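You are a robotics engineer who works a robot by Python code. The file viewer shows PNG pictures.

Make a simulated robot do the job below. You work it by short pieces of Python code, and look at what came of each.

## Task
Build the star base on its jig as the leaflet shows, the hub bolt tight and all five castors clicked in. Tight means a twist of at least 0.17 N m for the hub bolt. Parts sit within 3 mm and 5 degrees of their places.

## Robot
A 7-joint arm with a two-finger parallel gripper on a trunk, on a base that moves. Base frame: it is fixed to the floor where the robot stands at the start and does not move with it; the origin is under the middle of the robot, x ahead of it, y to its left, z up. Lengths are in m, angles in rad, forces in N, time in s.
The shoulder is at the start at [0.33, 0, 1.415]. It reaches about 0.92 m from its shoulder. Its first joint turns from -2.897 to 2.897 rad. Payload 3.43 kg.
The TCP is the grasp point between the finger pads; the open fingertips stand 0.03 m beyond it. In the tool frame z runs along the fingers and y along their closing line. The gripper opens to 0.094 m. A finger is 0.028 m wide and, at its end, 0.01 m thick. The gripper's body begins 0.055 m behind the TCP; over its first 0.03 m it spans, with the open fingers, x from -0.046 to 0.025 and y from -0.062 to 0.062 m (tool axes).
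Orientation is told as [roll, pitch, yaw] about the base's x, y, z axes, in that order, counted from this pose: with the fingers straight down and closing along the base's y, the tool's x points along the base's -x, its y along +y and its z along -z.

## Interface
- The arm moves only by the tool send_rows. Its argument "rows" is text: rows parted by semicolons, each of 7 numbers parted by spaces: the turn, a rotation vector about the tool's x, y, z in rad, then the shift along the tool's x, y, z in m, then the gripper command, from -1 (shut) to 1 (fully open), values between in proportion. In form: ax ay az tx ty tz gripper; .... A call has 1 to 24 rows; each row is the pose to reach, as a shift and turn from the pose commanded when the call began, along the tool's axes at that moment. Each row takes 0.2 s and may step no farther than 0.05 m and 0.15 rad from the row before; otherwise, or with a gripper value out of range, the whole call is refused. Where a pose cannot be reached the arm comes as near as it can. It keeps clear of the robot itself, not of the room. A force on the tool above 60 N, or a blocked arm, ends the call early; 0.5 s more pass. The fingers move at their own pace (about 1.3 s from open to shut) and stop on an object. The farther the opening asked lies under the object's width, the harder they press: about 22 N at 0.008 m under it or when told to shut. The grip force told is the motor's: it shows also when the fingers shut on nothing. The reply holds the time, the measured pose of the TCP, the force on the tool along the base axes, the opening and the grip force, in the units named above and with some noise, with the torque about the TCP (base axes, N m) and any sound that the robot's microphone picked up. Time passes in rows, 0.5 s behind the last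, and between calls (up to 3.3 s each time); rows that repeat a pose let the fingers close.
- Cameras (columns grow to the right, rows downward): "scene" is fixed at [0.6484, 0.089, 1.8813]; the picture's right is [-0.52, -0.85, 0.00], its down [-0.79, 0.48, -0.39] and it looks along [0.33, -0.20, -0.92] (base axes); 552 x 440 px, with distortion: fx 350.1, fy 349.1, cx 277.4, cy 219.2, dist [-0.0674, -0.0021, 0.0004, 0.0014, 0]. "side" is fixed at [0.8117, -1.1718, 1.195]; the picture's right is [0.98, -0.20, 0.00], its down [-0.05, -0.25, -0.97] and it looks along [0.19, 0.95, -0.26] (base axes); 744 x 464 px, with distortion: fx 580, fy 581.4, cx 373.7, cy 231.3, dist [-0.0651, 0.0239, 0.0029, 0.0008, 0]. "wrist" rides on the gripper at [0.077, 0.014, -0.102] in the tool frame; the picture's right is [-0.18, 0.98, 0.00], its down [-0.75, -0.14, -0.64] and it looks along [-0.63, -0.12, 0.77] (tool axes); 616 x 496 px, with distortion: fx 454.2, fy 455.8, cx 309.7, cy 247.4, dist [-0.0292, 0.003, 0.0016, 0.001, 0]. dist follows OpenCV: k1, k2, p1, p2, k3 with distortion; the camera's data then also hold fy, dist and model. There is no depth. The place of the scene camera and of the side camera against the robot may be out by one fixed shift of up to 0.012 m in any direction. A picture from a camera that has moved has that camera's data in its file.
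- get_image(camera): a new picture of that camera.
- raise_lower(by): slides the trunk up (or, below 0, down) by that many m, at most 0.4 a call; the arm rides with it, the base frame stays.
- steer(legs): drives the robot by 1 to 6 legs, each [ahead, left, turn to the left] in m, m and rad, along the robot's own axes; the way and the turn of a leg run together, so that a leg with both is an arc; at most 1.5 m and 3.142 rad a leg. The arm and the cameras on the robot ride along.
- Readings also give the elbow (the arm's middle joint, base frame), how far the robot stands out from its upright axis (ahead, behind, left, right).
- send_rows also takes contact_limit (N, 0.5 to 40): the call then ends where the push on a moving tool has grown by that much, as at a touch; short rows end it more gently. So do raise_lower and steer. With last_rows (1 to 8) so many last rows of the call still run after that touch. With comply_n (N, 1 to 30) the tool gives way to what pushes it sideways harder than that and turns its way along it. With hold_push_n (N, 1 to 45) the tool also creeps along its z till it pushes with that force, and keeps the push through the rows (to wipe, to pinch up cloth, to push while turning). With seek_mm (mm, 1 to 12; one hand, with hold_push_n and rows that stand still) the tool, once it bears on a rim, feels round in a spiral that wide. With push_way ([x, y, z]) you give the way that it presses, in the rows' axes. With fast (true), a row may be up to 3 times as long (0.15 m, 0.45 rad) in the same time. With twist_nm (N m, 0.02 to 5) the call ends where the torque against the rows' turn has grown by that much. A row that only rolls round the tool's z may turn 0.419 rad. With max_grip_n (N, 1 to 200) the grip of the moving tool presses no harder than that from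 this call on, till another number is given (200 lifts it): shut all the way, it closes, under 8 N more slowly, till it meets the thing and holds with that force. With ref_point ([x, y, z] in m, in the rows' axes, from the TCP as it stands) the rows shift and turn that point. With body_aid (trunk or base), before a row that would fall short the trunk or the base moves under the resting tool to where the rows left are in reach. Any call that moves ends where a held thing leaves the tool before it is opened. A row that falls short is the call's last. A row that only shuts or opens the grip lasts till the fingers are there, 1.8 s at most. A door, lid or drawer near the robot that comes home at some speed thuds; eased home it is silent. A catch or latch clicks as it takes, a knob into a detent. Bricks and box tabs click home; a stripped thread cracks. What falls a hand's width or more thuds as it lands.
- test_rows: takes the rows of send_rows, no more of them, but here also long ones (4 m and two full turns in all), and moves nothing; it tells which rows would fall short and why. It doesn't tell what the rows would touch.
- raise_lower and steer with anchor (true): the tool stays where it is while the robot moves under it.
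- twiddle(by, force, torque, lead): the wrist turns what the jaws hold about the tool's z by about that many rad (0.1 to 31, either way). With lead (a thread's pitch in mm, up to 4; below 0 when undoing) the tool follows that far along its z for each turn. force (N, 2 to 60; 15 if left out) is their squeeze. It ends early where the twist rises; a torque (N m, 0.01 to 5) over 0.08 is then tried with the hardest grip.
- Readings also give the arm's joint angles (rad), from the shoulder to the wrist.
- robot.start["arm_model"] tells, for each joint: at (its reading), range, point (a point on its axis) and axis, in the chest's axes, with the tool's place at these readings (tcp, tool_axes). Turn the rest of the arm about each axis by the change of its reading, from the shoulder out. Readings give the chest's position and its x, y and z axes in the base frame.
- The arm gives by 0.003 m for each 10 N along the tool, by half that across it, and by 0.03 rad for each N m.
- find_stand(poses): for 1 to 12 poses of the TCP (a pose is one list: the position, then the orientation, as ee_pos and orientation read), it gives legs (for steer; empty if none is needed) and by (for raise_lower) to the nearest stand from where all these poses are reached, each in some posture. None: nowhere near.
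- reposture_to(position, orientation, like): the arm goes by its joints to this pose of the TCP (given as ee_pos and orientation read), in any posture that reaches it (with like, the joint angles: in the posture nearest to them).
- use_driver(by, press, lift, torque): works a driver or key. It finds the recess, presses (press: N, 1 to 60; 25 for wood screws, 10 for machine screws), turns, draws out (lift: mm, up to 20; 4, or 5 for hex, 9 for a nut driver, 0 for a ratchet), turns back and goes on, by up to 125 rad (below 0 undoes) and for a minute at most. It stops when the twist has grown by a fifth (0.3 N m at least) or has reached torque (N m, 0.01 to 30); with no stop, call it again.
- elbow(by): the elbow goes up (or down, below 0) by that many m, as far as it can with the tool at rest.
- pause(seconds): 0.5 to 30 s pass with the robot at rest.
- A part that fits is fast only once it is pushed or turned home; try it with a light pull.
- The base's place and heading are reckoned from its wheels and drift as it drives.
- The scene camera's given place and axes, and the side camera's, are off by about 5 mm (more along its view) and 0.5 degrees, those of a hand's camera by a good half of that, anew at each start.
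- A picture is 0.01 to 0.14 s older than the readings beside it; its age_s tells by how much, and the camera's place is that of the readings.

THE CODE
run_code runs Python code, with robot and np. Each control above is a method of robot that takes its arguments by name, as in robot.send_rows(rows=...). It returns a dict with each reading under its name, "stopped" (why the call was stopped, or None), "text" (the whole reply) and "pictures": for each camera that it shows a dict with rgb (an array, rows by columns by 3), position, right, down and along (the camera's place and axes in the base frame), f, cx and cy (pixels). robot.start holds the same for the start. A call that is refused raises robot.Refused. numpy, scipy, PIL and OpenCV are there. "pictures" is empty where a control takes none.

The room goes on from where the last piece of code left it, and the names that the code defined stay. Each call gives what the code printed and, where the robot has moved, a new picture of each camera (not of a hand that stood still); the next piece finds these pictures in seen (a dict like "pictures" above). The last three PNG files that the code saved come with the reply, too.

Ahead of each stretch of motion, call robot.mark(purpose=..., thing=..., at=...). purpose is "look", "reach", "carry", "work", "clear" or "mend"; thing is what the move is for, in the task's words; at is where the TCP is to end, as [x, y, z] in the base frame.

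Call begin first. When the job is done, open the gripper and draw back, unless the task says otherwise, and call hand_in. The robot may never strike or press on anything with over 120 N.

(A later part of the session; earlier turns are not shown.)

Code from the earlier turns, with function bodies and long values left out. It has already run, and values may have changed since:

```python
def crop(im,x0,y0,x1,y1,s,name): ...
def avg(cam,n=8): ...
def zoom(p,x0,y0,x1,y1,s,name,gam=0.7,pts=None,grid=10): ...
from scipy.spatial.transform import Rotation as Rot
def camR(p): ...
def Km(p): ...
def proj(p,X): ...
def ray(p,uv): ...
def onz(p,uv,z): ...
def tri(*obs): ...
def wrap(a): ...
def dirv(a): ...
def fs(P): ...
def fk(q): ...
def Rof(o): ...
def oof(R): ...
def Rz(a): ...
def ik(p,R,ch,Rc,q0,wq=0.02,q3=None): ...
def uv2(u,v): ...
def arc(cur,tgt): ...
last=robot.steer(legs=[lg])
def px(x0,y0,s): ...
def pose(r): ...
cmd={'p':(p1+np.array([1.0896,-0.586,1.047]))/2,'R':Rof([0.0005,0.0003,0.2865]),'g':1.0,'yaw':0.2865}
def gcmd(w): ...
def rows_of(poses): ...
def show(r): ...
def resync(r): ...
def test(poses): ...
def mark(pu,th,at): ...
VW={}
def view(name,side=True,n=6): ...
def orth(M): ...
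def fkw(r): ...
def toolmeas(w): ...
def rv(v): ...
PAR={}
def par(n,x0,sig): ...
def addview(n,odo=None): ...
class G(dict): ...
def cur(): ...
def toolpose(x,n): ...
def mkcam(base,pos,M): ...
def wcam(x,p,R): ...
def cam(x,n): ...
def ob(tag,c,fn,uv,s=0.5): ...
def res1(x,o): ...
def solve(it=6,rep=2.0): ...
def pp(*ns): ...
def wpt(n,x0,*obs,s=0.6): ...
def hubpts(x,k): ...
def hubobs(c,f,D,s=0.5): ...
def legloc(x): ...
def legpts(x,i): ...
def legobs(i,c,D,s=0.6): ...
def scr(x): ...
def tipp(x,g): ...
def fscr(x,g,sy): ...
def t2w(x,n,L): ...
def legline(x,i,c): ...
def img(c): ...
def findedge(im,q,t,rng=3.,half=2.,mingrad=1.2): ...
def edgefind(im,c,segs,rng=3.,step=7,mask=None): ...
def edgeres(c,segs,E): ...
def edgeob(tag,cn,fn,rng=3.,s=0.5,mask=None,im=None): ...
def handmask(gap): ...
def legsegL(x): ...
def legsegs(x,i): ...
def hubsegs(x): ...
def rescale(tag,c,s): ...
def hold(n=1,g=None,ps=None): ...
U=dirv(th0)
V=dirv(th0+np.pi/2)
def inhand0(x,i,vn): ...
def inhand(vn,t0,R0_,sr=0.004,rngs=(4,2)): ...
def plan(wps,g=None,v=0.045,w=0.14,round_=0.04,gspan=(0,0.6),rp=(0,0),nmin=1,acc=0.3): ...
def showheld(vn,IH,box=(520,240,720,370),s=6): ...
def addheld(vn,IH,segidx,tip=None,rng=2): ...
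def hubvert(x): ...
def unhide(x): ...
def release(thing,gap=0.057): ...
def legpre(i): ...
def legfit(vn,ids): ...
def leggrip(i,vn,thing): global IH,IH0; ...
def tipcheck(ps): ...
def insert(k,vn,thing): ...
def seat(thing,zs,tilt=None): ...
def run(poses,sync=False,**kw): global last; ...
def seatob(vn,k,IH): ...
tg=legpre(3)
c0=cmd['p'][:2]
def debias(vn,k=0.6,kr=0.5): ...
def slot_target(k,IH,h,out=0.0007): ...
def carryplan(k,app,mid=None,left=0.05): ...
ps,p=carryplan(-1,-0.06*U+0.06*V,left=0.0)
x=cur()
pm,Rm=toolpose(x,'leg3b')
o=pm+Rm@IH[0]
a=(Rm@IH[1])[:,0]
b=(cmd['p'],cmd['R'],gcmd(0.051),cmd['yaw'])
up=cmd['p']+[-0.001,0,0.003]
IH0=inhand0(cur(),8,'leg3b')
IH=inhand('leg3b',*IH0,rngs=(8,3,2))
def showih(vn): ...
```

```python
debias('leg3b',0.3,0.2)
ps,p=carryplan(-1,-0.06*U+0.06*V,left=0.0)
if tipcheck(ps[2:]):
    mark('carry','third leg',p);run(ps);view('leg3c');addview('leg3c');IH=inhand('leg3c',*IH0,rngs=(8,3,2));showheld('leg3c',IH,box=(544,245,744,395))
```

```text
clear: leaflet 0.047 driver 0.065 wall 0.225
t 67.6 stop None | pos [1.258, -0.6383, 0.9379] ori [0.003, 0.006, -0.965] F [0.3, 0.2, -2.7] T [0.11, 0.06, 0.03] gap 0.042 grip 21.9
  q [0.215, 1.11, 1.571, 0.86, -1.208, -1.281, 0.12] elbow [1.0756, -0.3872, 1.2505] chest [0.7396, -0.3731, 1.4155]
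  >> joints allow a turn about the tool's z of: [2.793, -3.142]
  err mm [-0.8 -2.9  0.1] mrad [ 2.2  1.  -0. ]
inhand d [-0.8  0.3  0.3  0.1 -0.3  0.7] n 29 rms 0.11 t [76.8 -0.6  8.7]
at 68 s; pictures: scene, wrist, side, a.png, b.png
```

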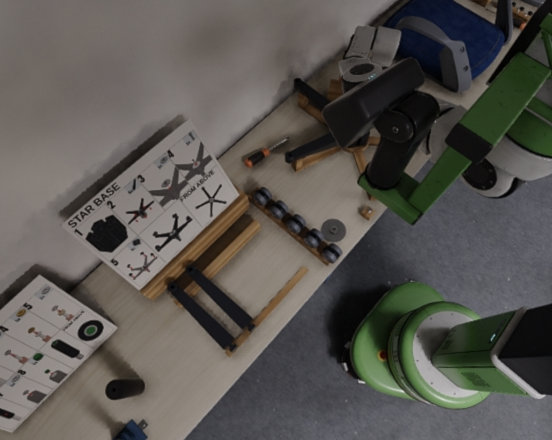

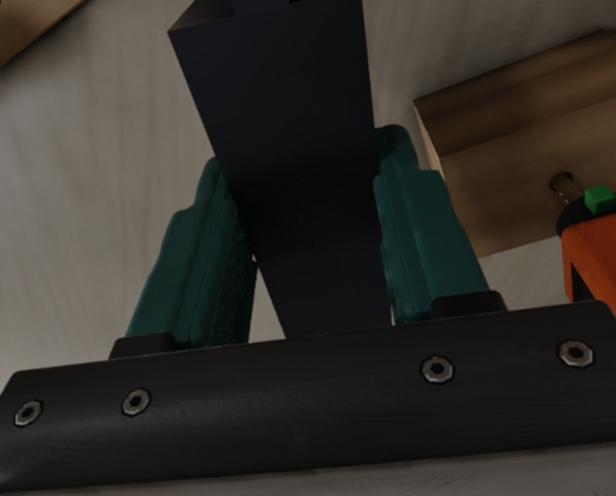

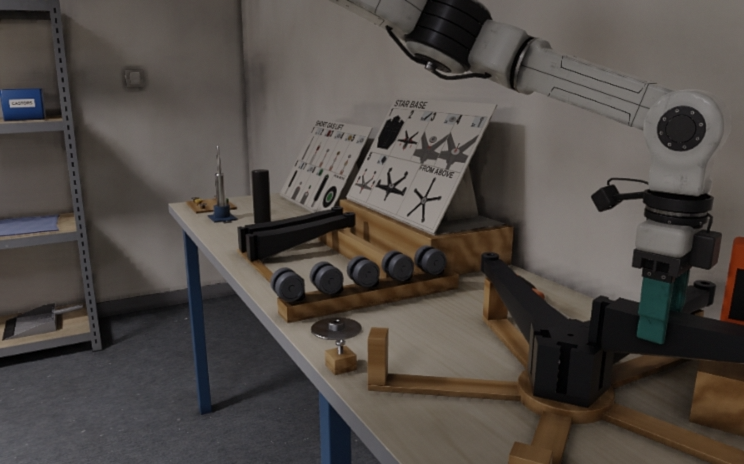

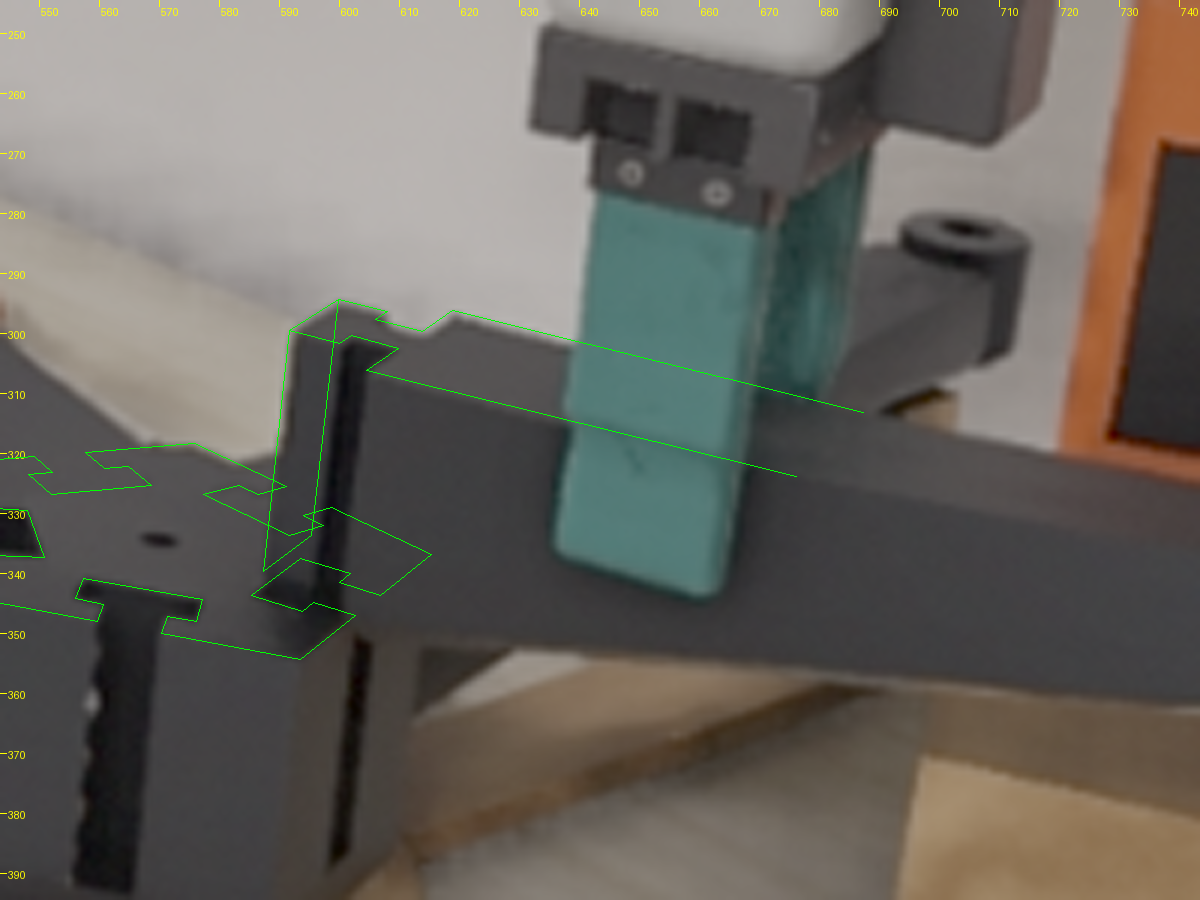

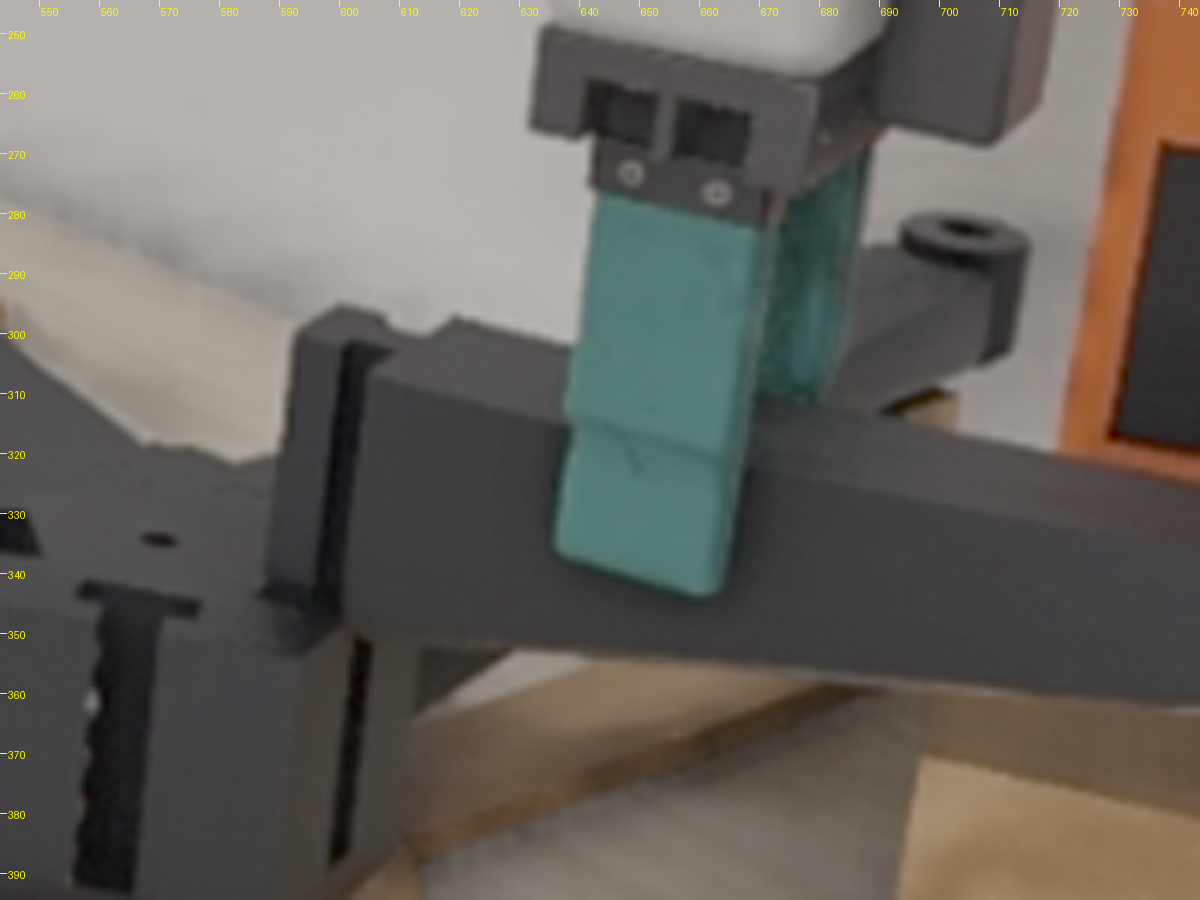

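```python
addheld('leg3c',IH,[4,9,12,8]);f=px(544,245,6)
ob('fscr_leg3c','side',lambda x:t2w(x,'leg3c',fscr(x,.042,-1)),[f(631,172),f(717,192)],0.5)
wpt('drvhole',None,('leg3c',(561.5,181.5)),s=1.2)
solve(3,2.);pp('hub','v_leg3c','ih_leg3c','drvhole')
def insert(k,vn,thing,kk=0.8):
    x=cur();p,yaw,tilt,R=slot_target(k,IH,0.0055);yaw=cmd['yaw']+wrap(yaw-cmd['yaw']);pm,Rm=toolpose(x,vn)
    e=pm-cmd['p'];print('off',(e*1e3).round(1));cmd['p']=cmd['p']+e*[kk,kk,0.5];pt=p
    ps=plan([[*pt,yaw],[*pt[:2],pt[2]-0.011,yaw]],v=0.0016,rp=tilt,acc=0.7,round_=0)
    mark('work',thing,[*pt[:2],pt[2]-0.0585]);r=run(ps,contact_limit=5)
    if r['stopped']: return False
    return seat(thing,pt[2]-0.0585,tilt)
ok=insert(-1,'leg3c','third leg into its hub slot');view('leg3d');addview('leg3d');showheld('leg3d',IH,box=(544,265,744,415))
```

```text
hub [1198.9 -550.5  869.3  301.6] +- [0.3 0.3 0.3 2.2]
v_leg3c [ 0.1 -0.1 -0.1 -0.3 -0.1  0. ] +- [0.3 0.3 0.3 1.  1.  1. ]
ih_leg3c [-0.   0.   0.1  0.3 -1.9 -0.4] +- [0.2 0.2 0.3 2.  2.7 2. ]
drvhole [1384.1 -622.7  850. ] +- [0.8 0.5 0.9]
off [-0.6 -2.9 -0.3]
t 69.8 stop None | pos [1.2588, -0.6348, 0.9248] ori [0.0, 0.006, -0.963] F [-0.6, -1.0, -2.9] T [0.04, 0.17, 0.1] gap 0.042 grip 21.5
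  q [0.222, 1.091, 1.567, 0.827, -1.199, -1.26, 0.14] elbow [1.0717, -0.3891, 1.2479] chest [0.7396, -0.3731, 1.4154]
  >> joints allow a turn about the tool's z of: [2.793, -3.142]
  err mm [ 0.   0.6 -0.4] mrad [0.4 3.3 2.5]
t 73.5 stop stopped in row 16: the force on the tool changed by as much as was asked; the commanded pose now lies on the row's line, as far along as the tool got | pos [1.2591, -0.6345, 0.8788] ori [0.003, 0.003, -0.963] F [-0.7, -0.1, -3.6] T [0.06, 0.07, 0.03] gap 0.042 grip 21.6
  q [0.295, 1.026, 1.527, 0.658, -1.182, -1.175, 0.227] elbow [1.0568, -0.4155, 1.2258] chest [0.7397, -0.3732, 1.4153]
  >> joints allow a turn about the tool's z of: [2.793, -3.316]
  >> stopped in row 16: the force on the tool changed by as much as was asked; the commanded pose now lies on the row's line, as far along as the tool got
  err mm [0.4 1.1 0. ] mrad [-0.3 -0.8  2.5]
seat z 0.8777094715211146 -> 0.8788
at 74 s; pictures: scene, wrist, side, a.png, b.png
```

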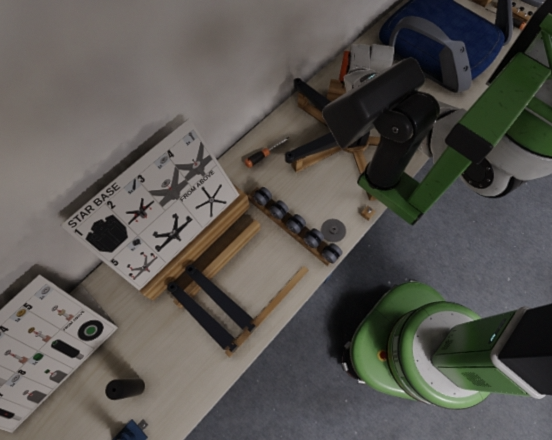

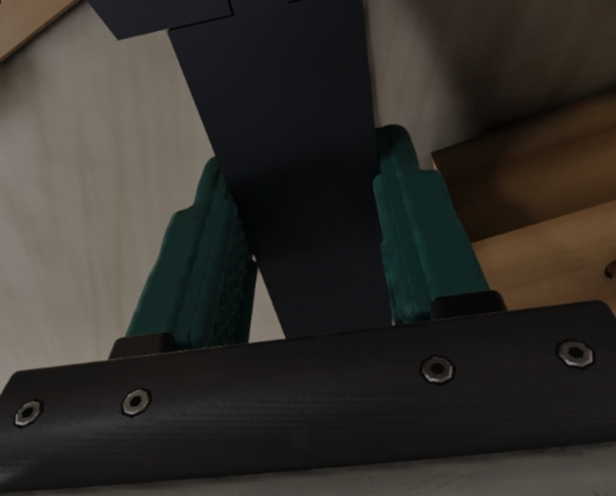

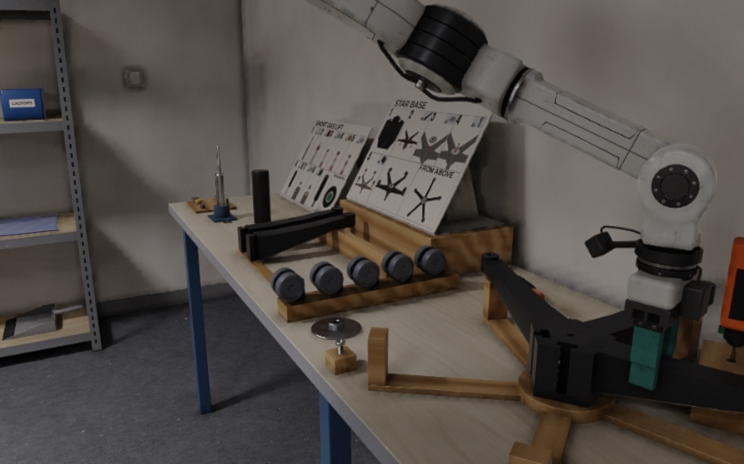

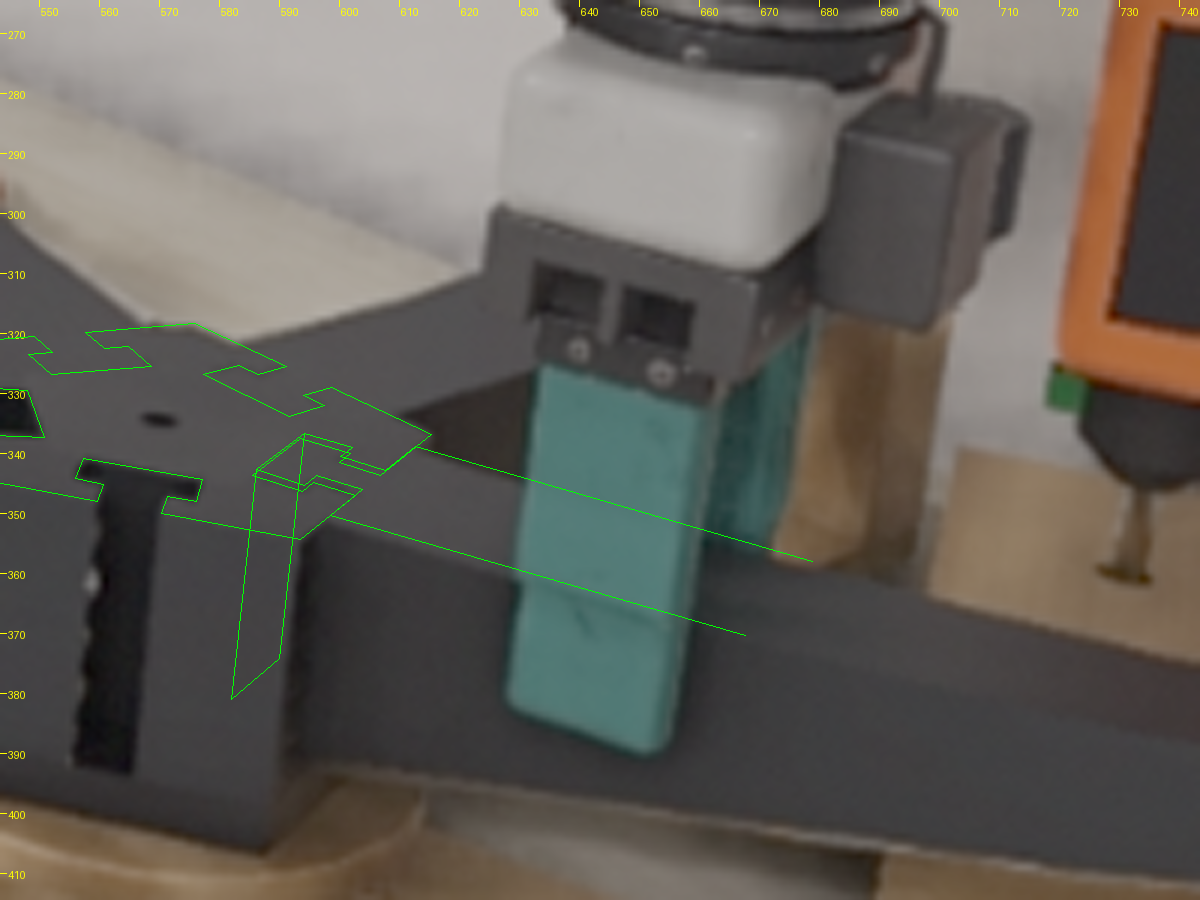

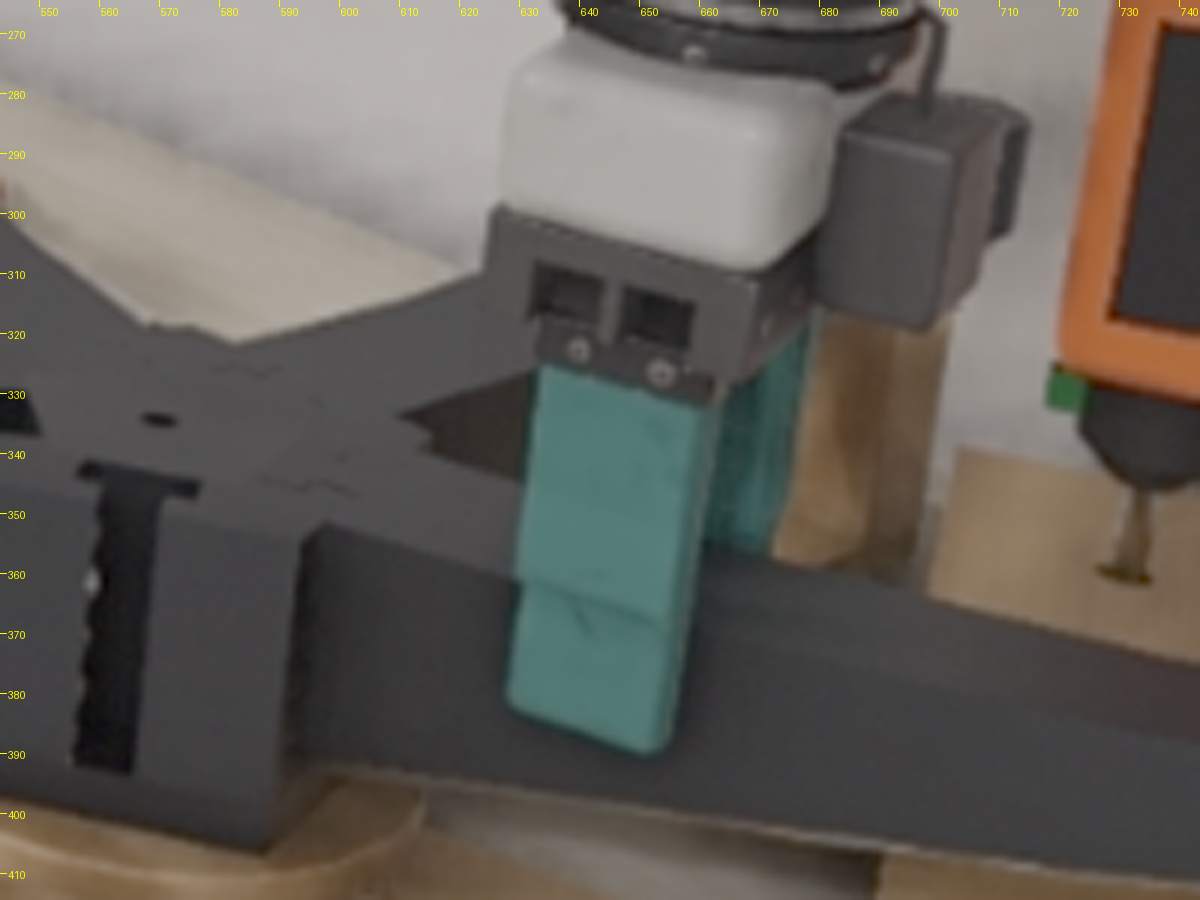

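```python
seatob('leg3d',-1,inhand('leg3d',*IH0))
release('third leg')
tg=legpre(4);c0=cmd['p'][:2]
ps=plan([[*c0,0.96,cmd['yaw']],[*(np.array(tg[:2])-0.06*V),0.945,tg[3]-0.05],tg],v=0.049,acc=0.35);test(ps)
mark('reach','fourth leg',tg);run(ps);legfit('leg4a',[4,5])
```

```text
inhand d [-0.3  0.3  0.  -0.2  0.3  1.4] n 29 rms 0.13 t [77.3 -0.5  8.4]
seat res [0.5 0.7 1.4]
t 74.4 stop None | pos [1.26, -0.6343, 0.8801] ori [0.003, 0.003, -0.963] F [-0.7, 0.4, 0.8] T [-0.01, 0.01, -0.01] gap 0.0569 grip 0.1
  q [0.297, 1.026, 1.525, 0.653, -1.183, -1.175, 0.23] elbow [1.0568, -0.4155, 1.2258] chest [0.7395, -0.3731, 1.4155]
  >> mean force: [-0.21, -0.02, -1.16]
  >> joints allow a turn about the tool's z of: [2.793, -3.316]
  err mm [1.3 1.3 1.3] mrad [-0.3 -0.8  2.5]
22 rows: every row is in reach
t 79.3 stop None | pos [0.8187, 0.1213, 0.8994] ori [0.001, 0.006, 0.306] F [-0.5, -0.4, -0.2] T [0.02, 0.01, -0.05] gap 0.0569 grip 0.0
  q [-1.768, 1.271, 2.089, 1.168, -1.463, -0.991, 0.466] elbow [0.607, -0.0525, 1.2883] chest [0.7401, -0.3737, 1.4153]
  >> joints allow a turn about the tool's z of: [2.443, -3.491]
  err mm [-1.  -1.2  2.4] mrad [-0.9  6.  -3. ]
leg4 [779.4 109.7 310.7] +- [0.4 0.3 1.6]
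leg5 [757.9 181.7 297.5] +- [0.4 0.4 2.1]
v_leg4a [ 0.5 -0.1  0.3 -0.1 -0.4 -0.1] +- [0.2 0.3 0.2 0.9 1.  0.9]
hub [1199.  -550.3  869.5  302.9] +- [0.2 0.3 0.3 2.1]
at 79 s; pictures: scene, wrist, side, a.png
```

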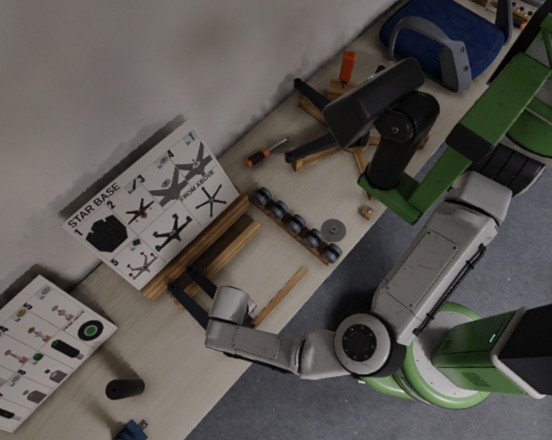

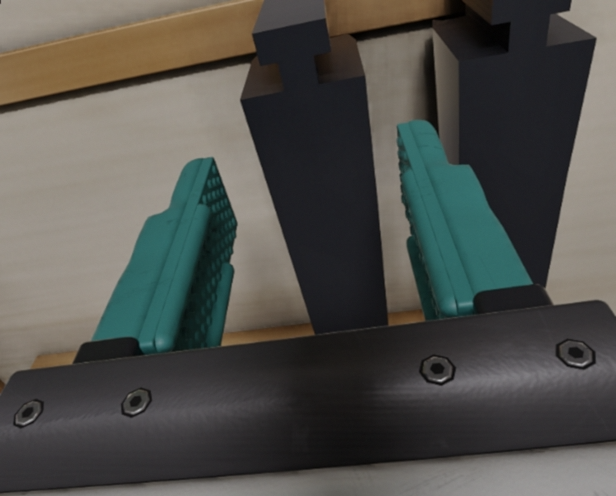

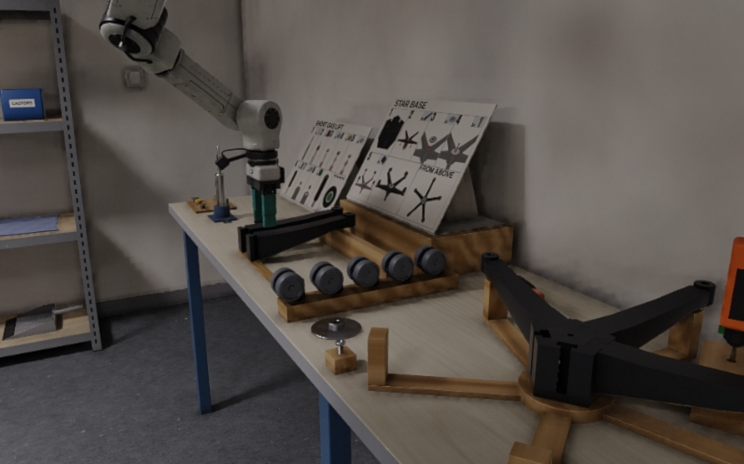

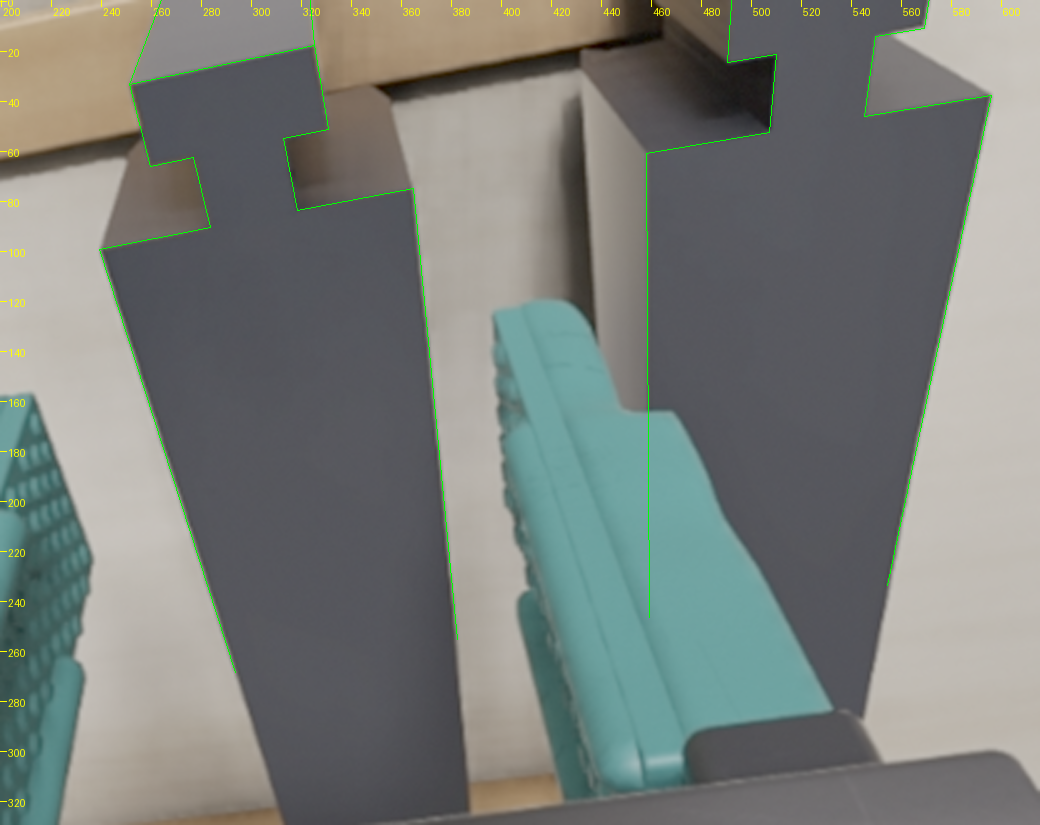

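```python
def leggrip(i,vn,thing):
    global IH0,IH
    l=PAR['leg%d'%i]['x'];tg=[*(l[:2]+0.0770*dirv(l[2])),0.8535,l[2]]
    ps=plan([tg],v=0.028,acc=0.4);ps+=hold(1,-1,ps);mark('reach',thing,tg);run(ps);view(vn);addview(vn)
    IH0=inhand0(cur(),i,vn);IH=inhand(vn,*IH0,rngs=(10,4,2))
debias('leg4a',0.55,0.4);leggrip(4,'leg4b','fourth leg');showih('leg4b')
for k in(2,-3,-2):
    ps,p=carryplan(k,-0.02*U+0.04*V,left=0.1);print(k);test(ps);tipcheck(ps[2:])
```

```text
t 81.7 stop None | pos [0.8528, 0.1341, 0.8533] ori [0.002, 0.001, 0.313] F [0.6, -0.5, -0.1] T [-0.07, 0.03, -0.01] gap 0.042 grip 22.2
  q [-1.637, 1.154, 2.039, 0.937, -1.468, -0.962, 0.539] elbow [0.6554, -0.0529, 1.2523] chest [0.7401, -0.3737, 1.4152]
  >> joints allow a turn about the tool's z of: [2.443, -3.491]
  err mm [ 0.1  0.8 -0.2] mrad [1.6 1.6 2.3]
inhand d [ 0.2  1.4  0.7  0.1 -0.2  2. ] n 29 rms 0.09 t [76.9  0.4  8.4]
2
25 rows: would fall short: row 12, 13 (row 12: joint 6, 7 at its end (1 is at the shoulder); short by 0.03 m and 0.105 rad; another posture of the arm reaches the last pose; with body_aid the robot looks for a place from which the rows are in reach)
clear: leaflet 0.047 driver 0.176 wall 0.263
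-3
33 rows: every row is in reach
clear: leaflet 0.048 driver 0.176 wall 0.263
-2
25 rows: every row is in reach
clear: leaflet 0.047 driver 0.157 wall 0.263
at 82 s; pictures: scene, wrist, side, c.png
```

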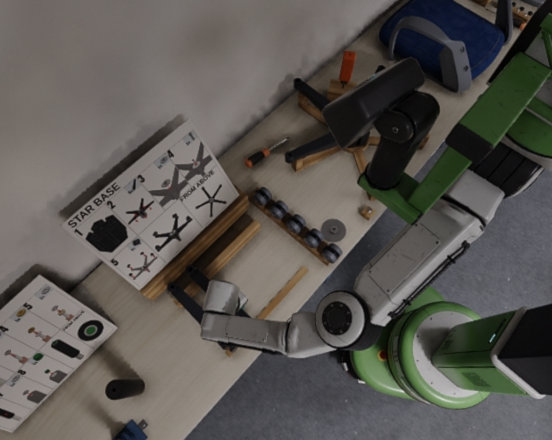

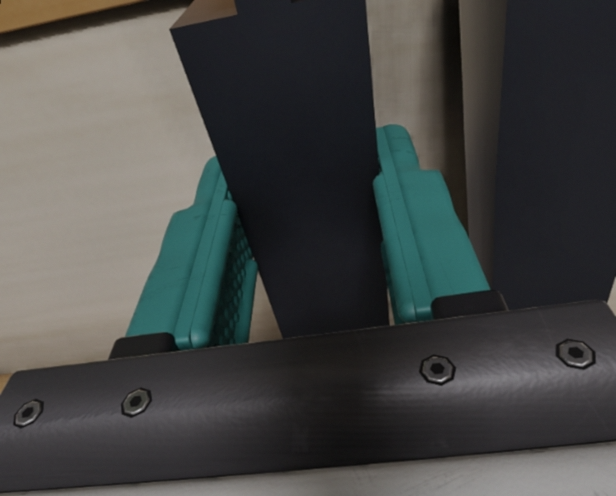

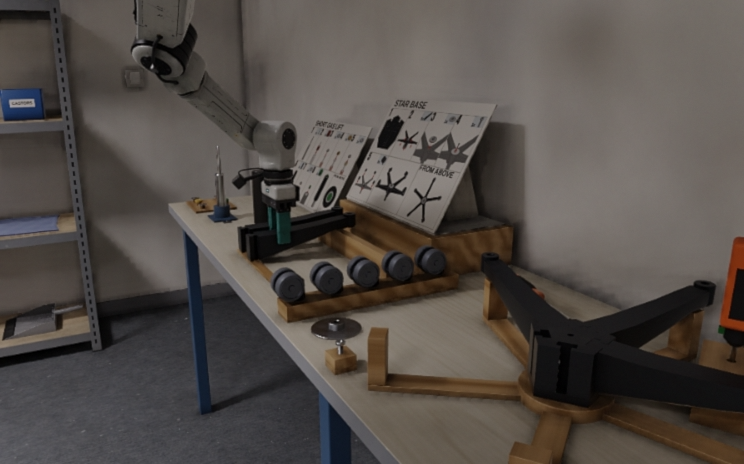

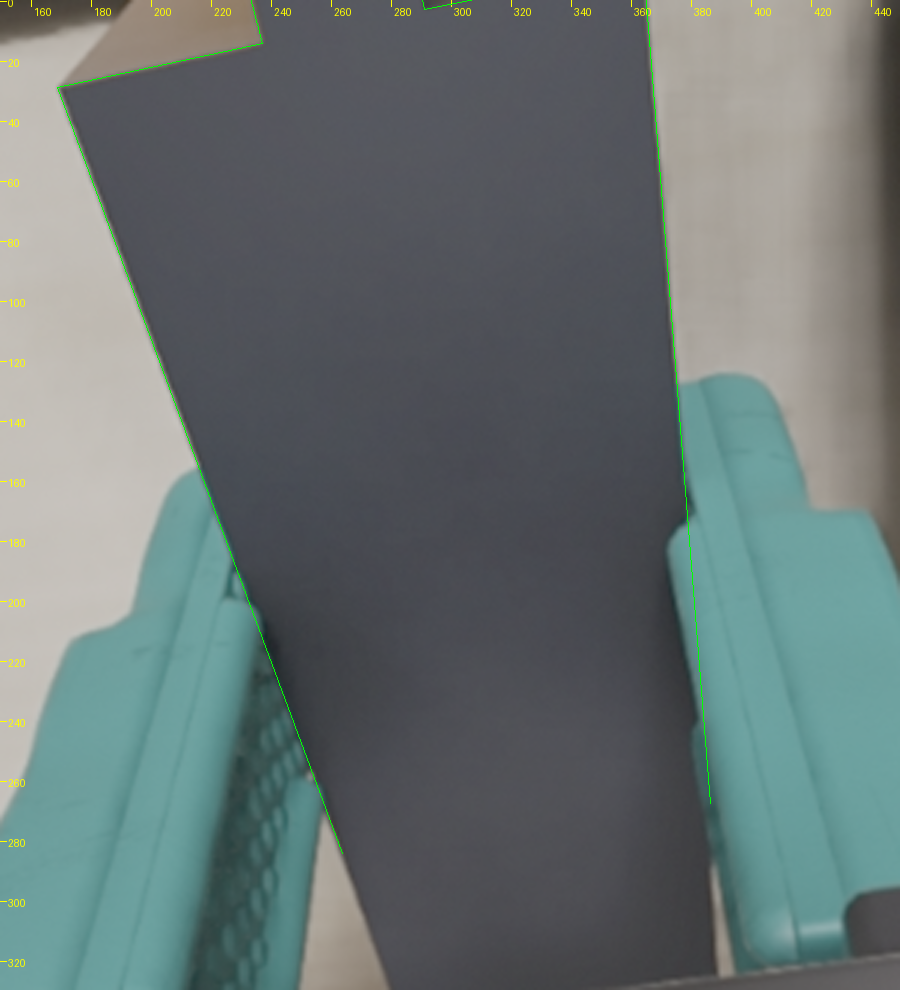

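```python
def carryplan(k,app,mid=None,left=0.05,v=0.048):
    p,yaw,tilt,R=slot_target(k,IH,0.008)
    c0=cmd['p'][:2];y0=cmd['yaw'];u0=c0@U;v0=c0@V
    wp=[[*c0,0.935,y0],[*uv2(u0,v0-0.05),0.96,y0-0.1]]+(mid or [])+[[*(p[:2]+app),0.96,yaw-left*np.sign(yaw-y0)],[*p[:2],0.953,yaw],[*p,yaw]]
    return plan(wp,v=v,w=0.147,rp=tilt,acc=0.22),p
debias('leg4b',0.3,0.3)
ps,p=carryplan(-2,-0.01*U+0.04*V,left=0.1);test(ps)
if tipcheck(ps[2:]) and len(ps)<=24:
    mark('carry','fourth leg',p);run(ps);view('leg4c');addview('leg4c');IH=inhand('leg4c',*IH,rngs=(8,3,2));showheld('leg4c',IH,box=(460,255,660,405))
```

```text
24 rows: every row is in reach
clear: leaflet 0.049 driver 0.157 wall 0.263
t 86.9 stop None | pos [1.1394, -0.6318, 0.9401] ori [0.012, 0.0, -2.208] F [1.4, 0.8, -3.2] T [0.08, -0.07, 0.0] gap 0.042 grip 22.2
  q [0.03, 1.141, 1.812, 1.41, -1.161, -1.276, 0.941] elbow [1.074, -0.3243, 1.2544] chest [0.7404, -0.3741, 1.4148]
  >> joints allow a turn about the tool's z of: [2.094, -4.538]
  err mm [2.5 1.9 1.3] mrad [-7.1 -6.6 -1.7]
inhand d [ 0.1 -0.  -0.  -0.1 -0.4  0.2] n 27 rms 0.14 t [77.   0.4  8.3]
at 87 s; pictures: scene, wrist, side, a.png, b.png
```

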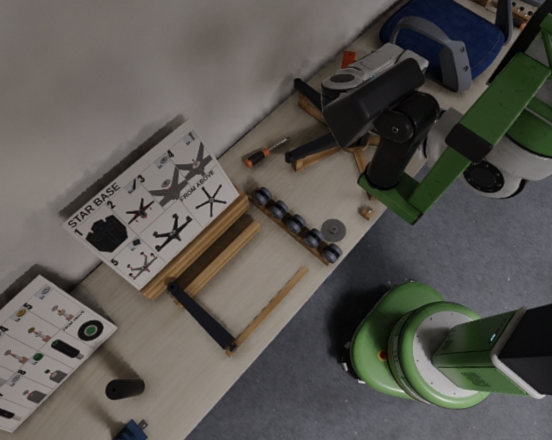

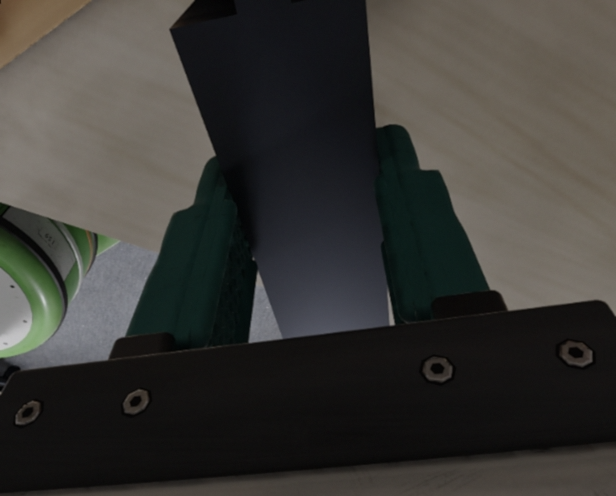

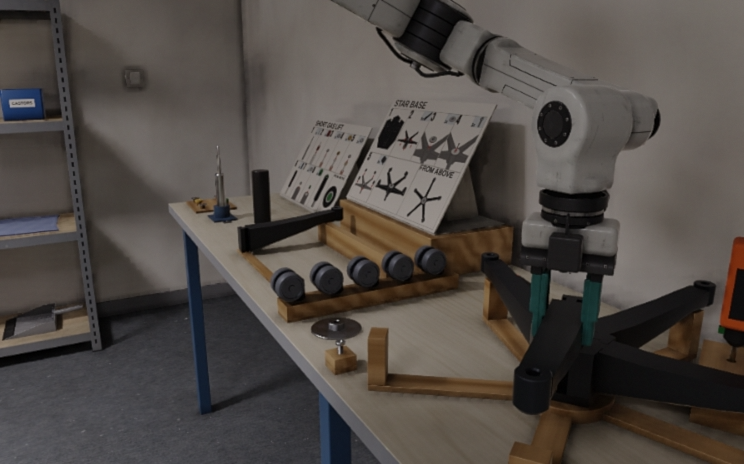

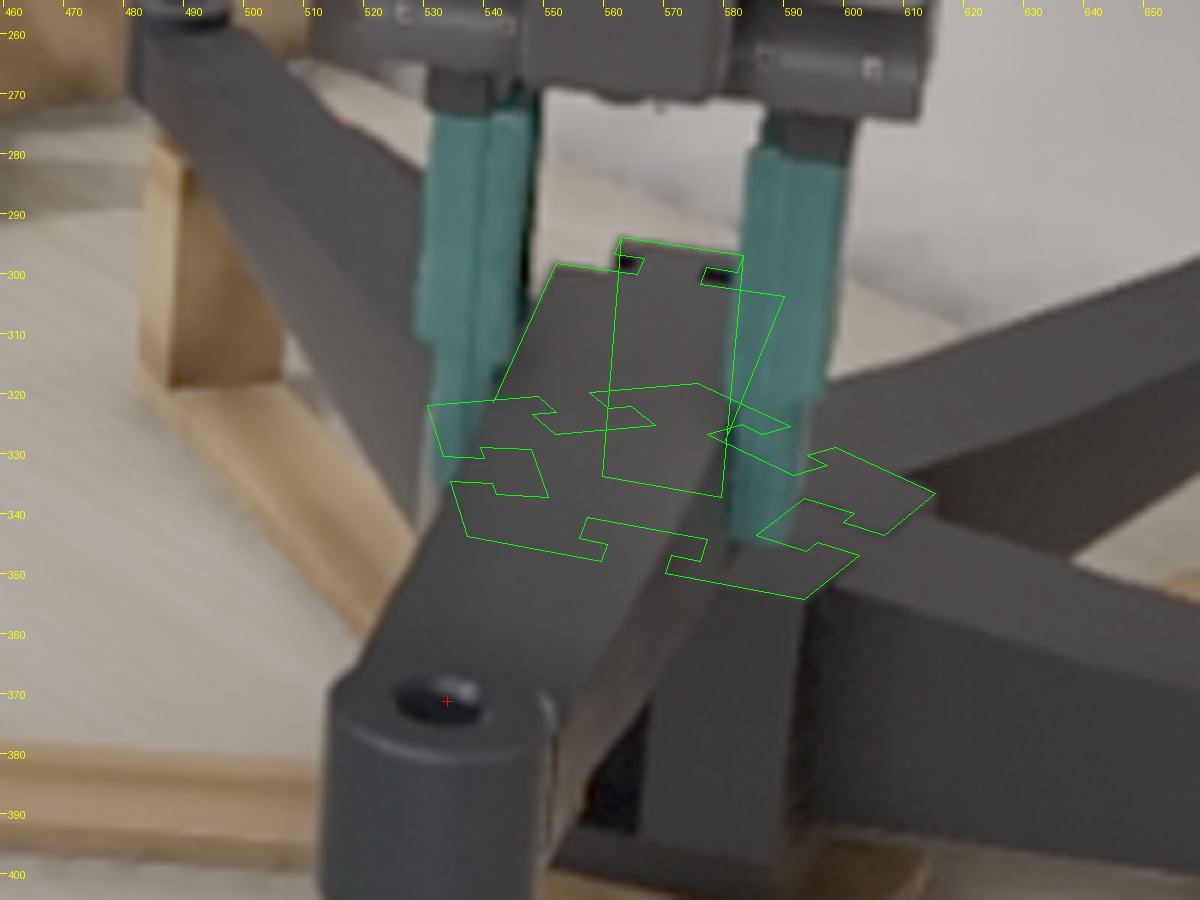

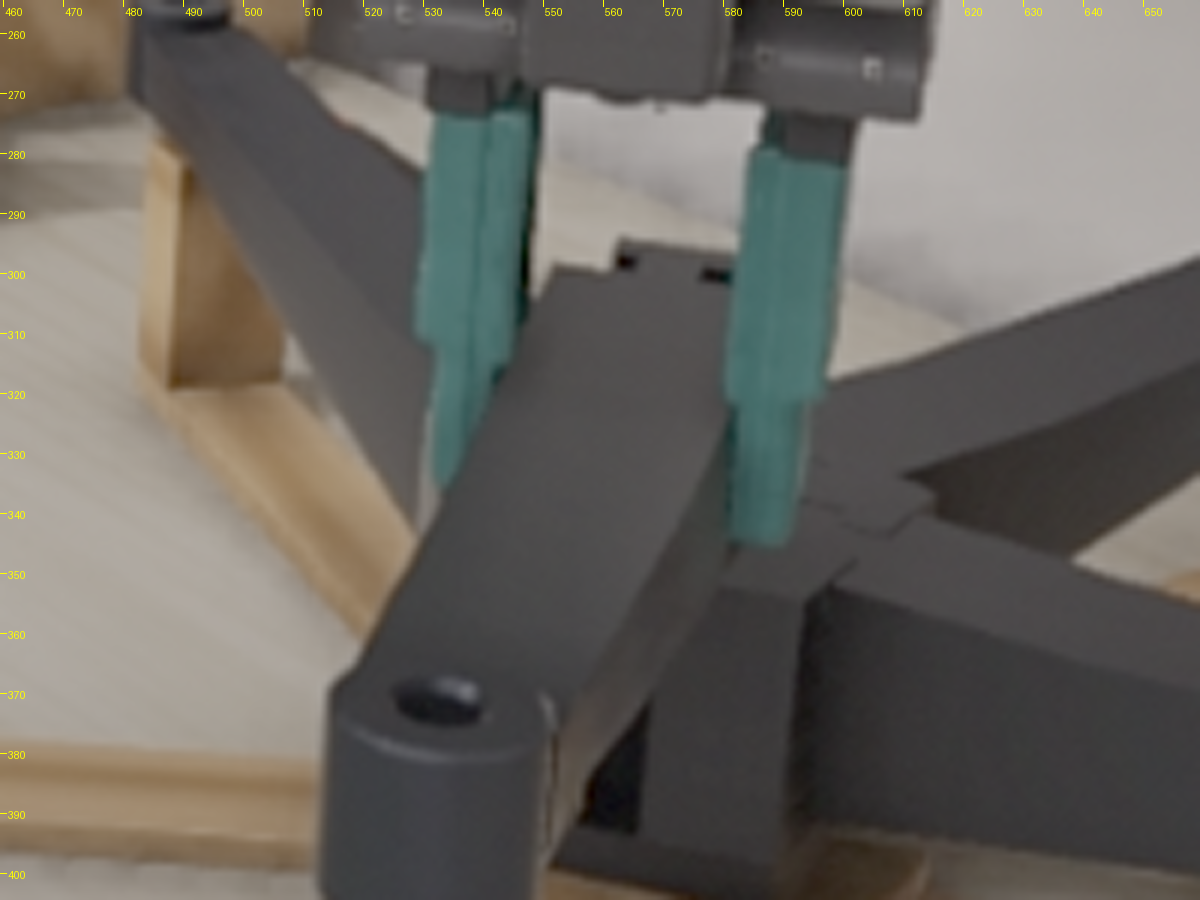

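```python
addheld('leg4c',IH,[4,0,12],px(460,255,6)(438,701))
solve(3,2.);pp('hub','v_leg4c','ih_leg4c','legd')
debias('leg4c',0.0,0.5)
ok=insert(-2,'leg4c','fourth leg into its hub slot',kk=0.7);view('leg4d');addview('leg4d');showheld('leg4d',IH,box=(480,300,680,450))
```

```text
hub [1199.  -550.3  869.5  303.2] +- [0.2 0.3 0.3 2.1]
v_leg4c [-0.2  0.1  0.   0.  -0.1 -0.3] +- [0.3 0.4 0.3 1.  1.  1. ]
ih_leg4c [-0.  -0.1 -0.  -0.2  0.4  1.8] +- [0.2 0.2 0.3 2.  2.5 1.6]
legd [ 12.   10.4   6.1  20.1  21.9  57.4 254.5  22. ] +- [0.  0.  0.  0.  0.  0.8 0.6 0.5]
off [2.1 1.2 1.5]
t 89.3 stop None | pos [1.137, -0.6319, 0.9257] ori [0.005, 0.002, -2.206] F [0.0, -0.7, -2.8] T [0.09, -0.04, 0.01] gap 0.042 grip 22.4
  q [0.044, 1.117, 1.817, 1.372, -1.152, -1.264, 0.955] elbow [1.0661, -0.3301, 1.2468] chest [0.7404, -0.374, 1.4148]
  >> joints allow a turn about the tool's z of: [2.094, -4.538]
  err mm [0.1 1.9 0.5] mrad [-1.8 -2.  -0.3]
t 93.4 stop stopped in row 17: the force on the tool changed by as much as was asked; the commanded pose now lies on the row's line, as far along as the tool got | pos [1.1365, -0.6333, 0.8782] ori [-0.003, 0.004, -2.206] F [0.3, 0.4, -3.2] T [0.09, -0.07, -0.02] gap 0.042 grip 22.1
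  q [0.079, 1.04, 1.824, 1.244, -1.112, -1.201, 1.011] elbow [1.0553, -0.3447, 1.2219] chest [0.7408, -0.3734, 1.4161]
  >> joints allow a turn about the tool's z of: [2.094, -4.538]
  >> stopped in row 17: the force on the tool changed by as much as was asked; the commanded pose now lies on the row's line, as far along as the tool got
  err mm [-0.4  0.7  0. ] mrad [ 4.6  3.3 -0.2]
seat z 0.8777443055835955 -> 0.8782
at 93 s; pictures: scene, wrist, side, a.png, b.png
```

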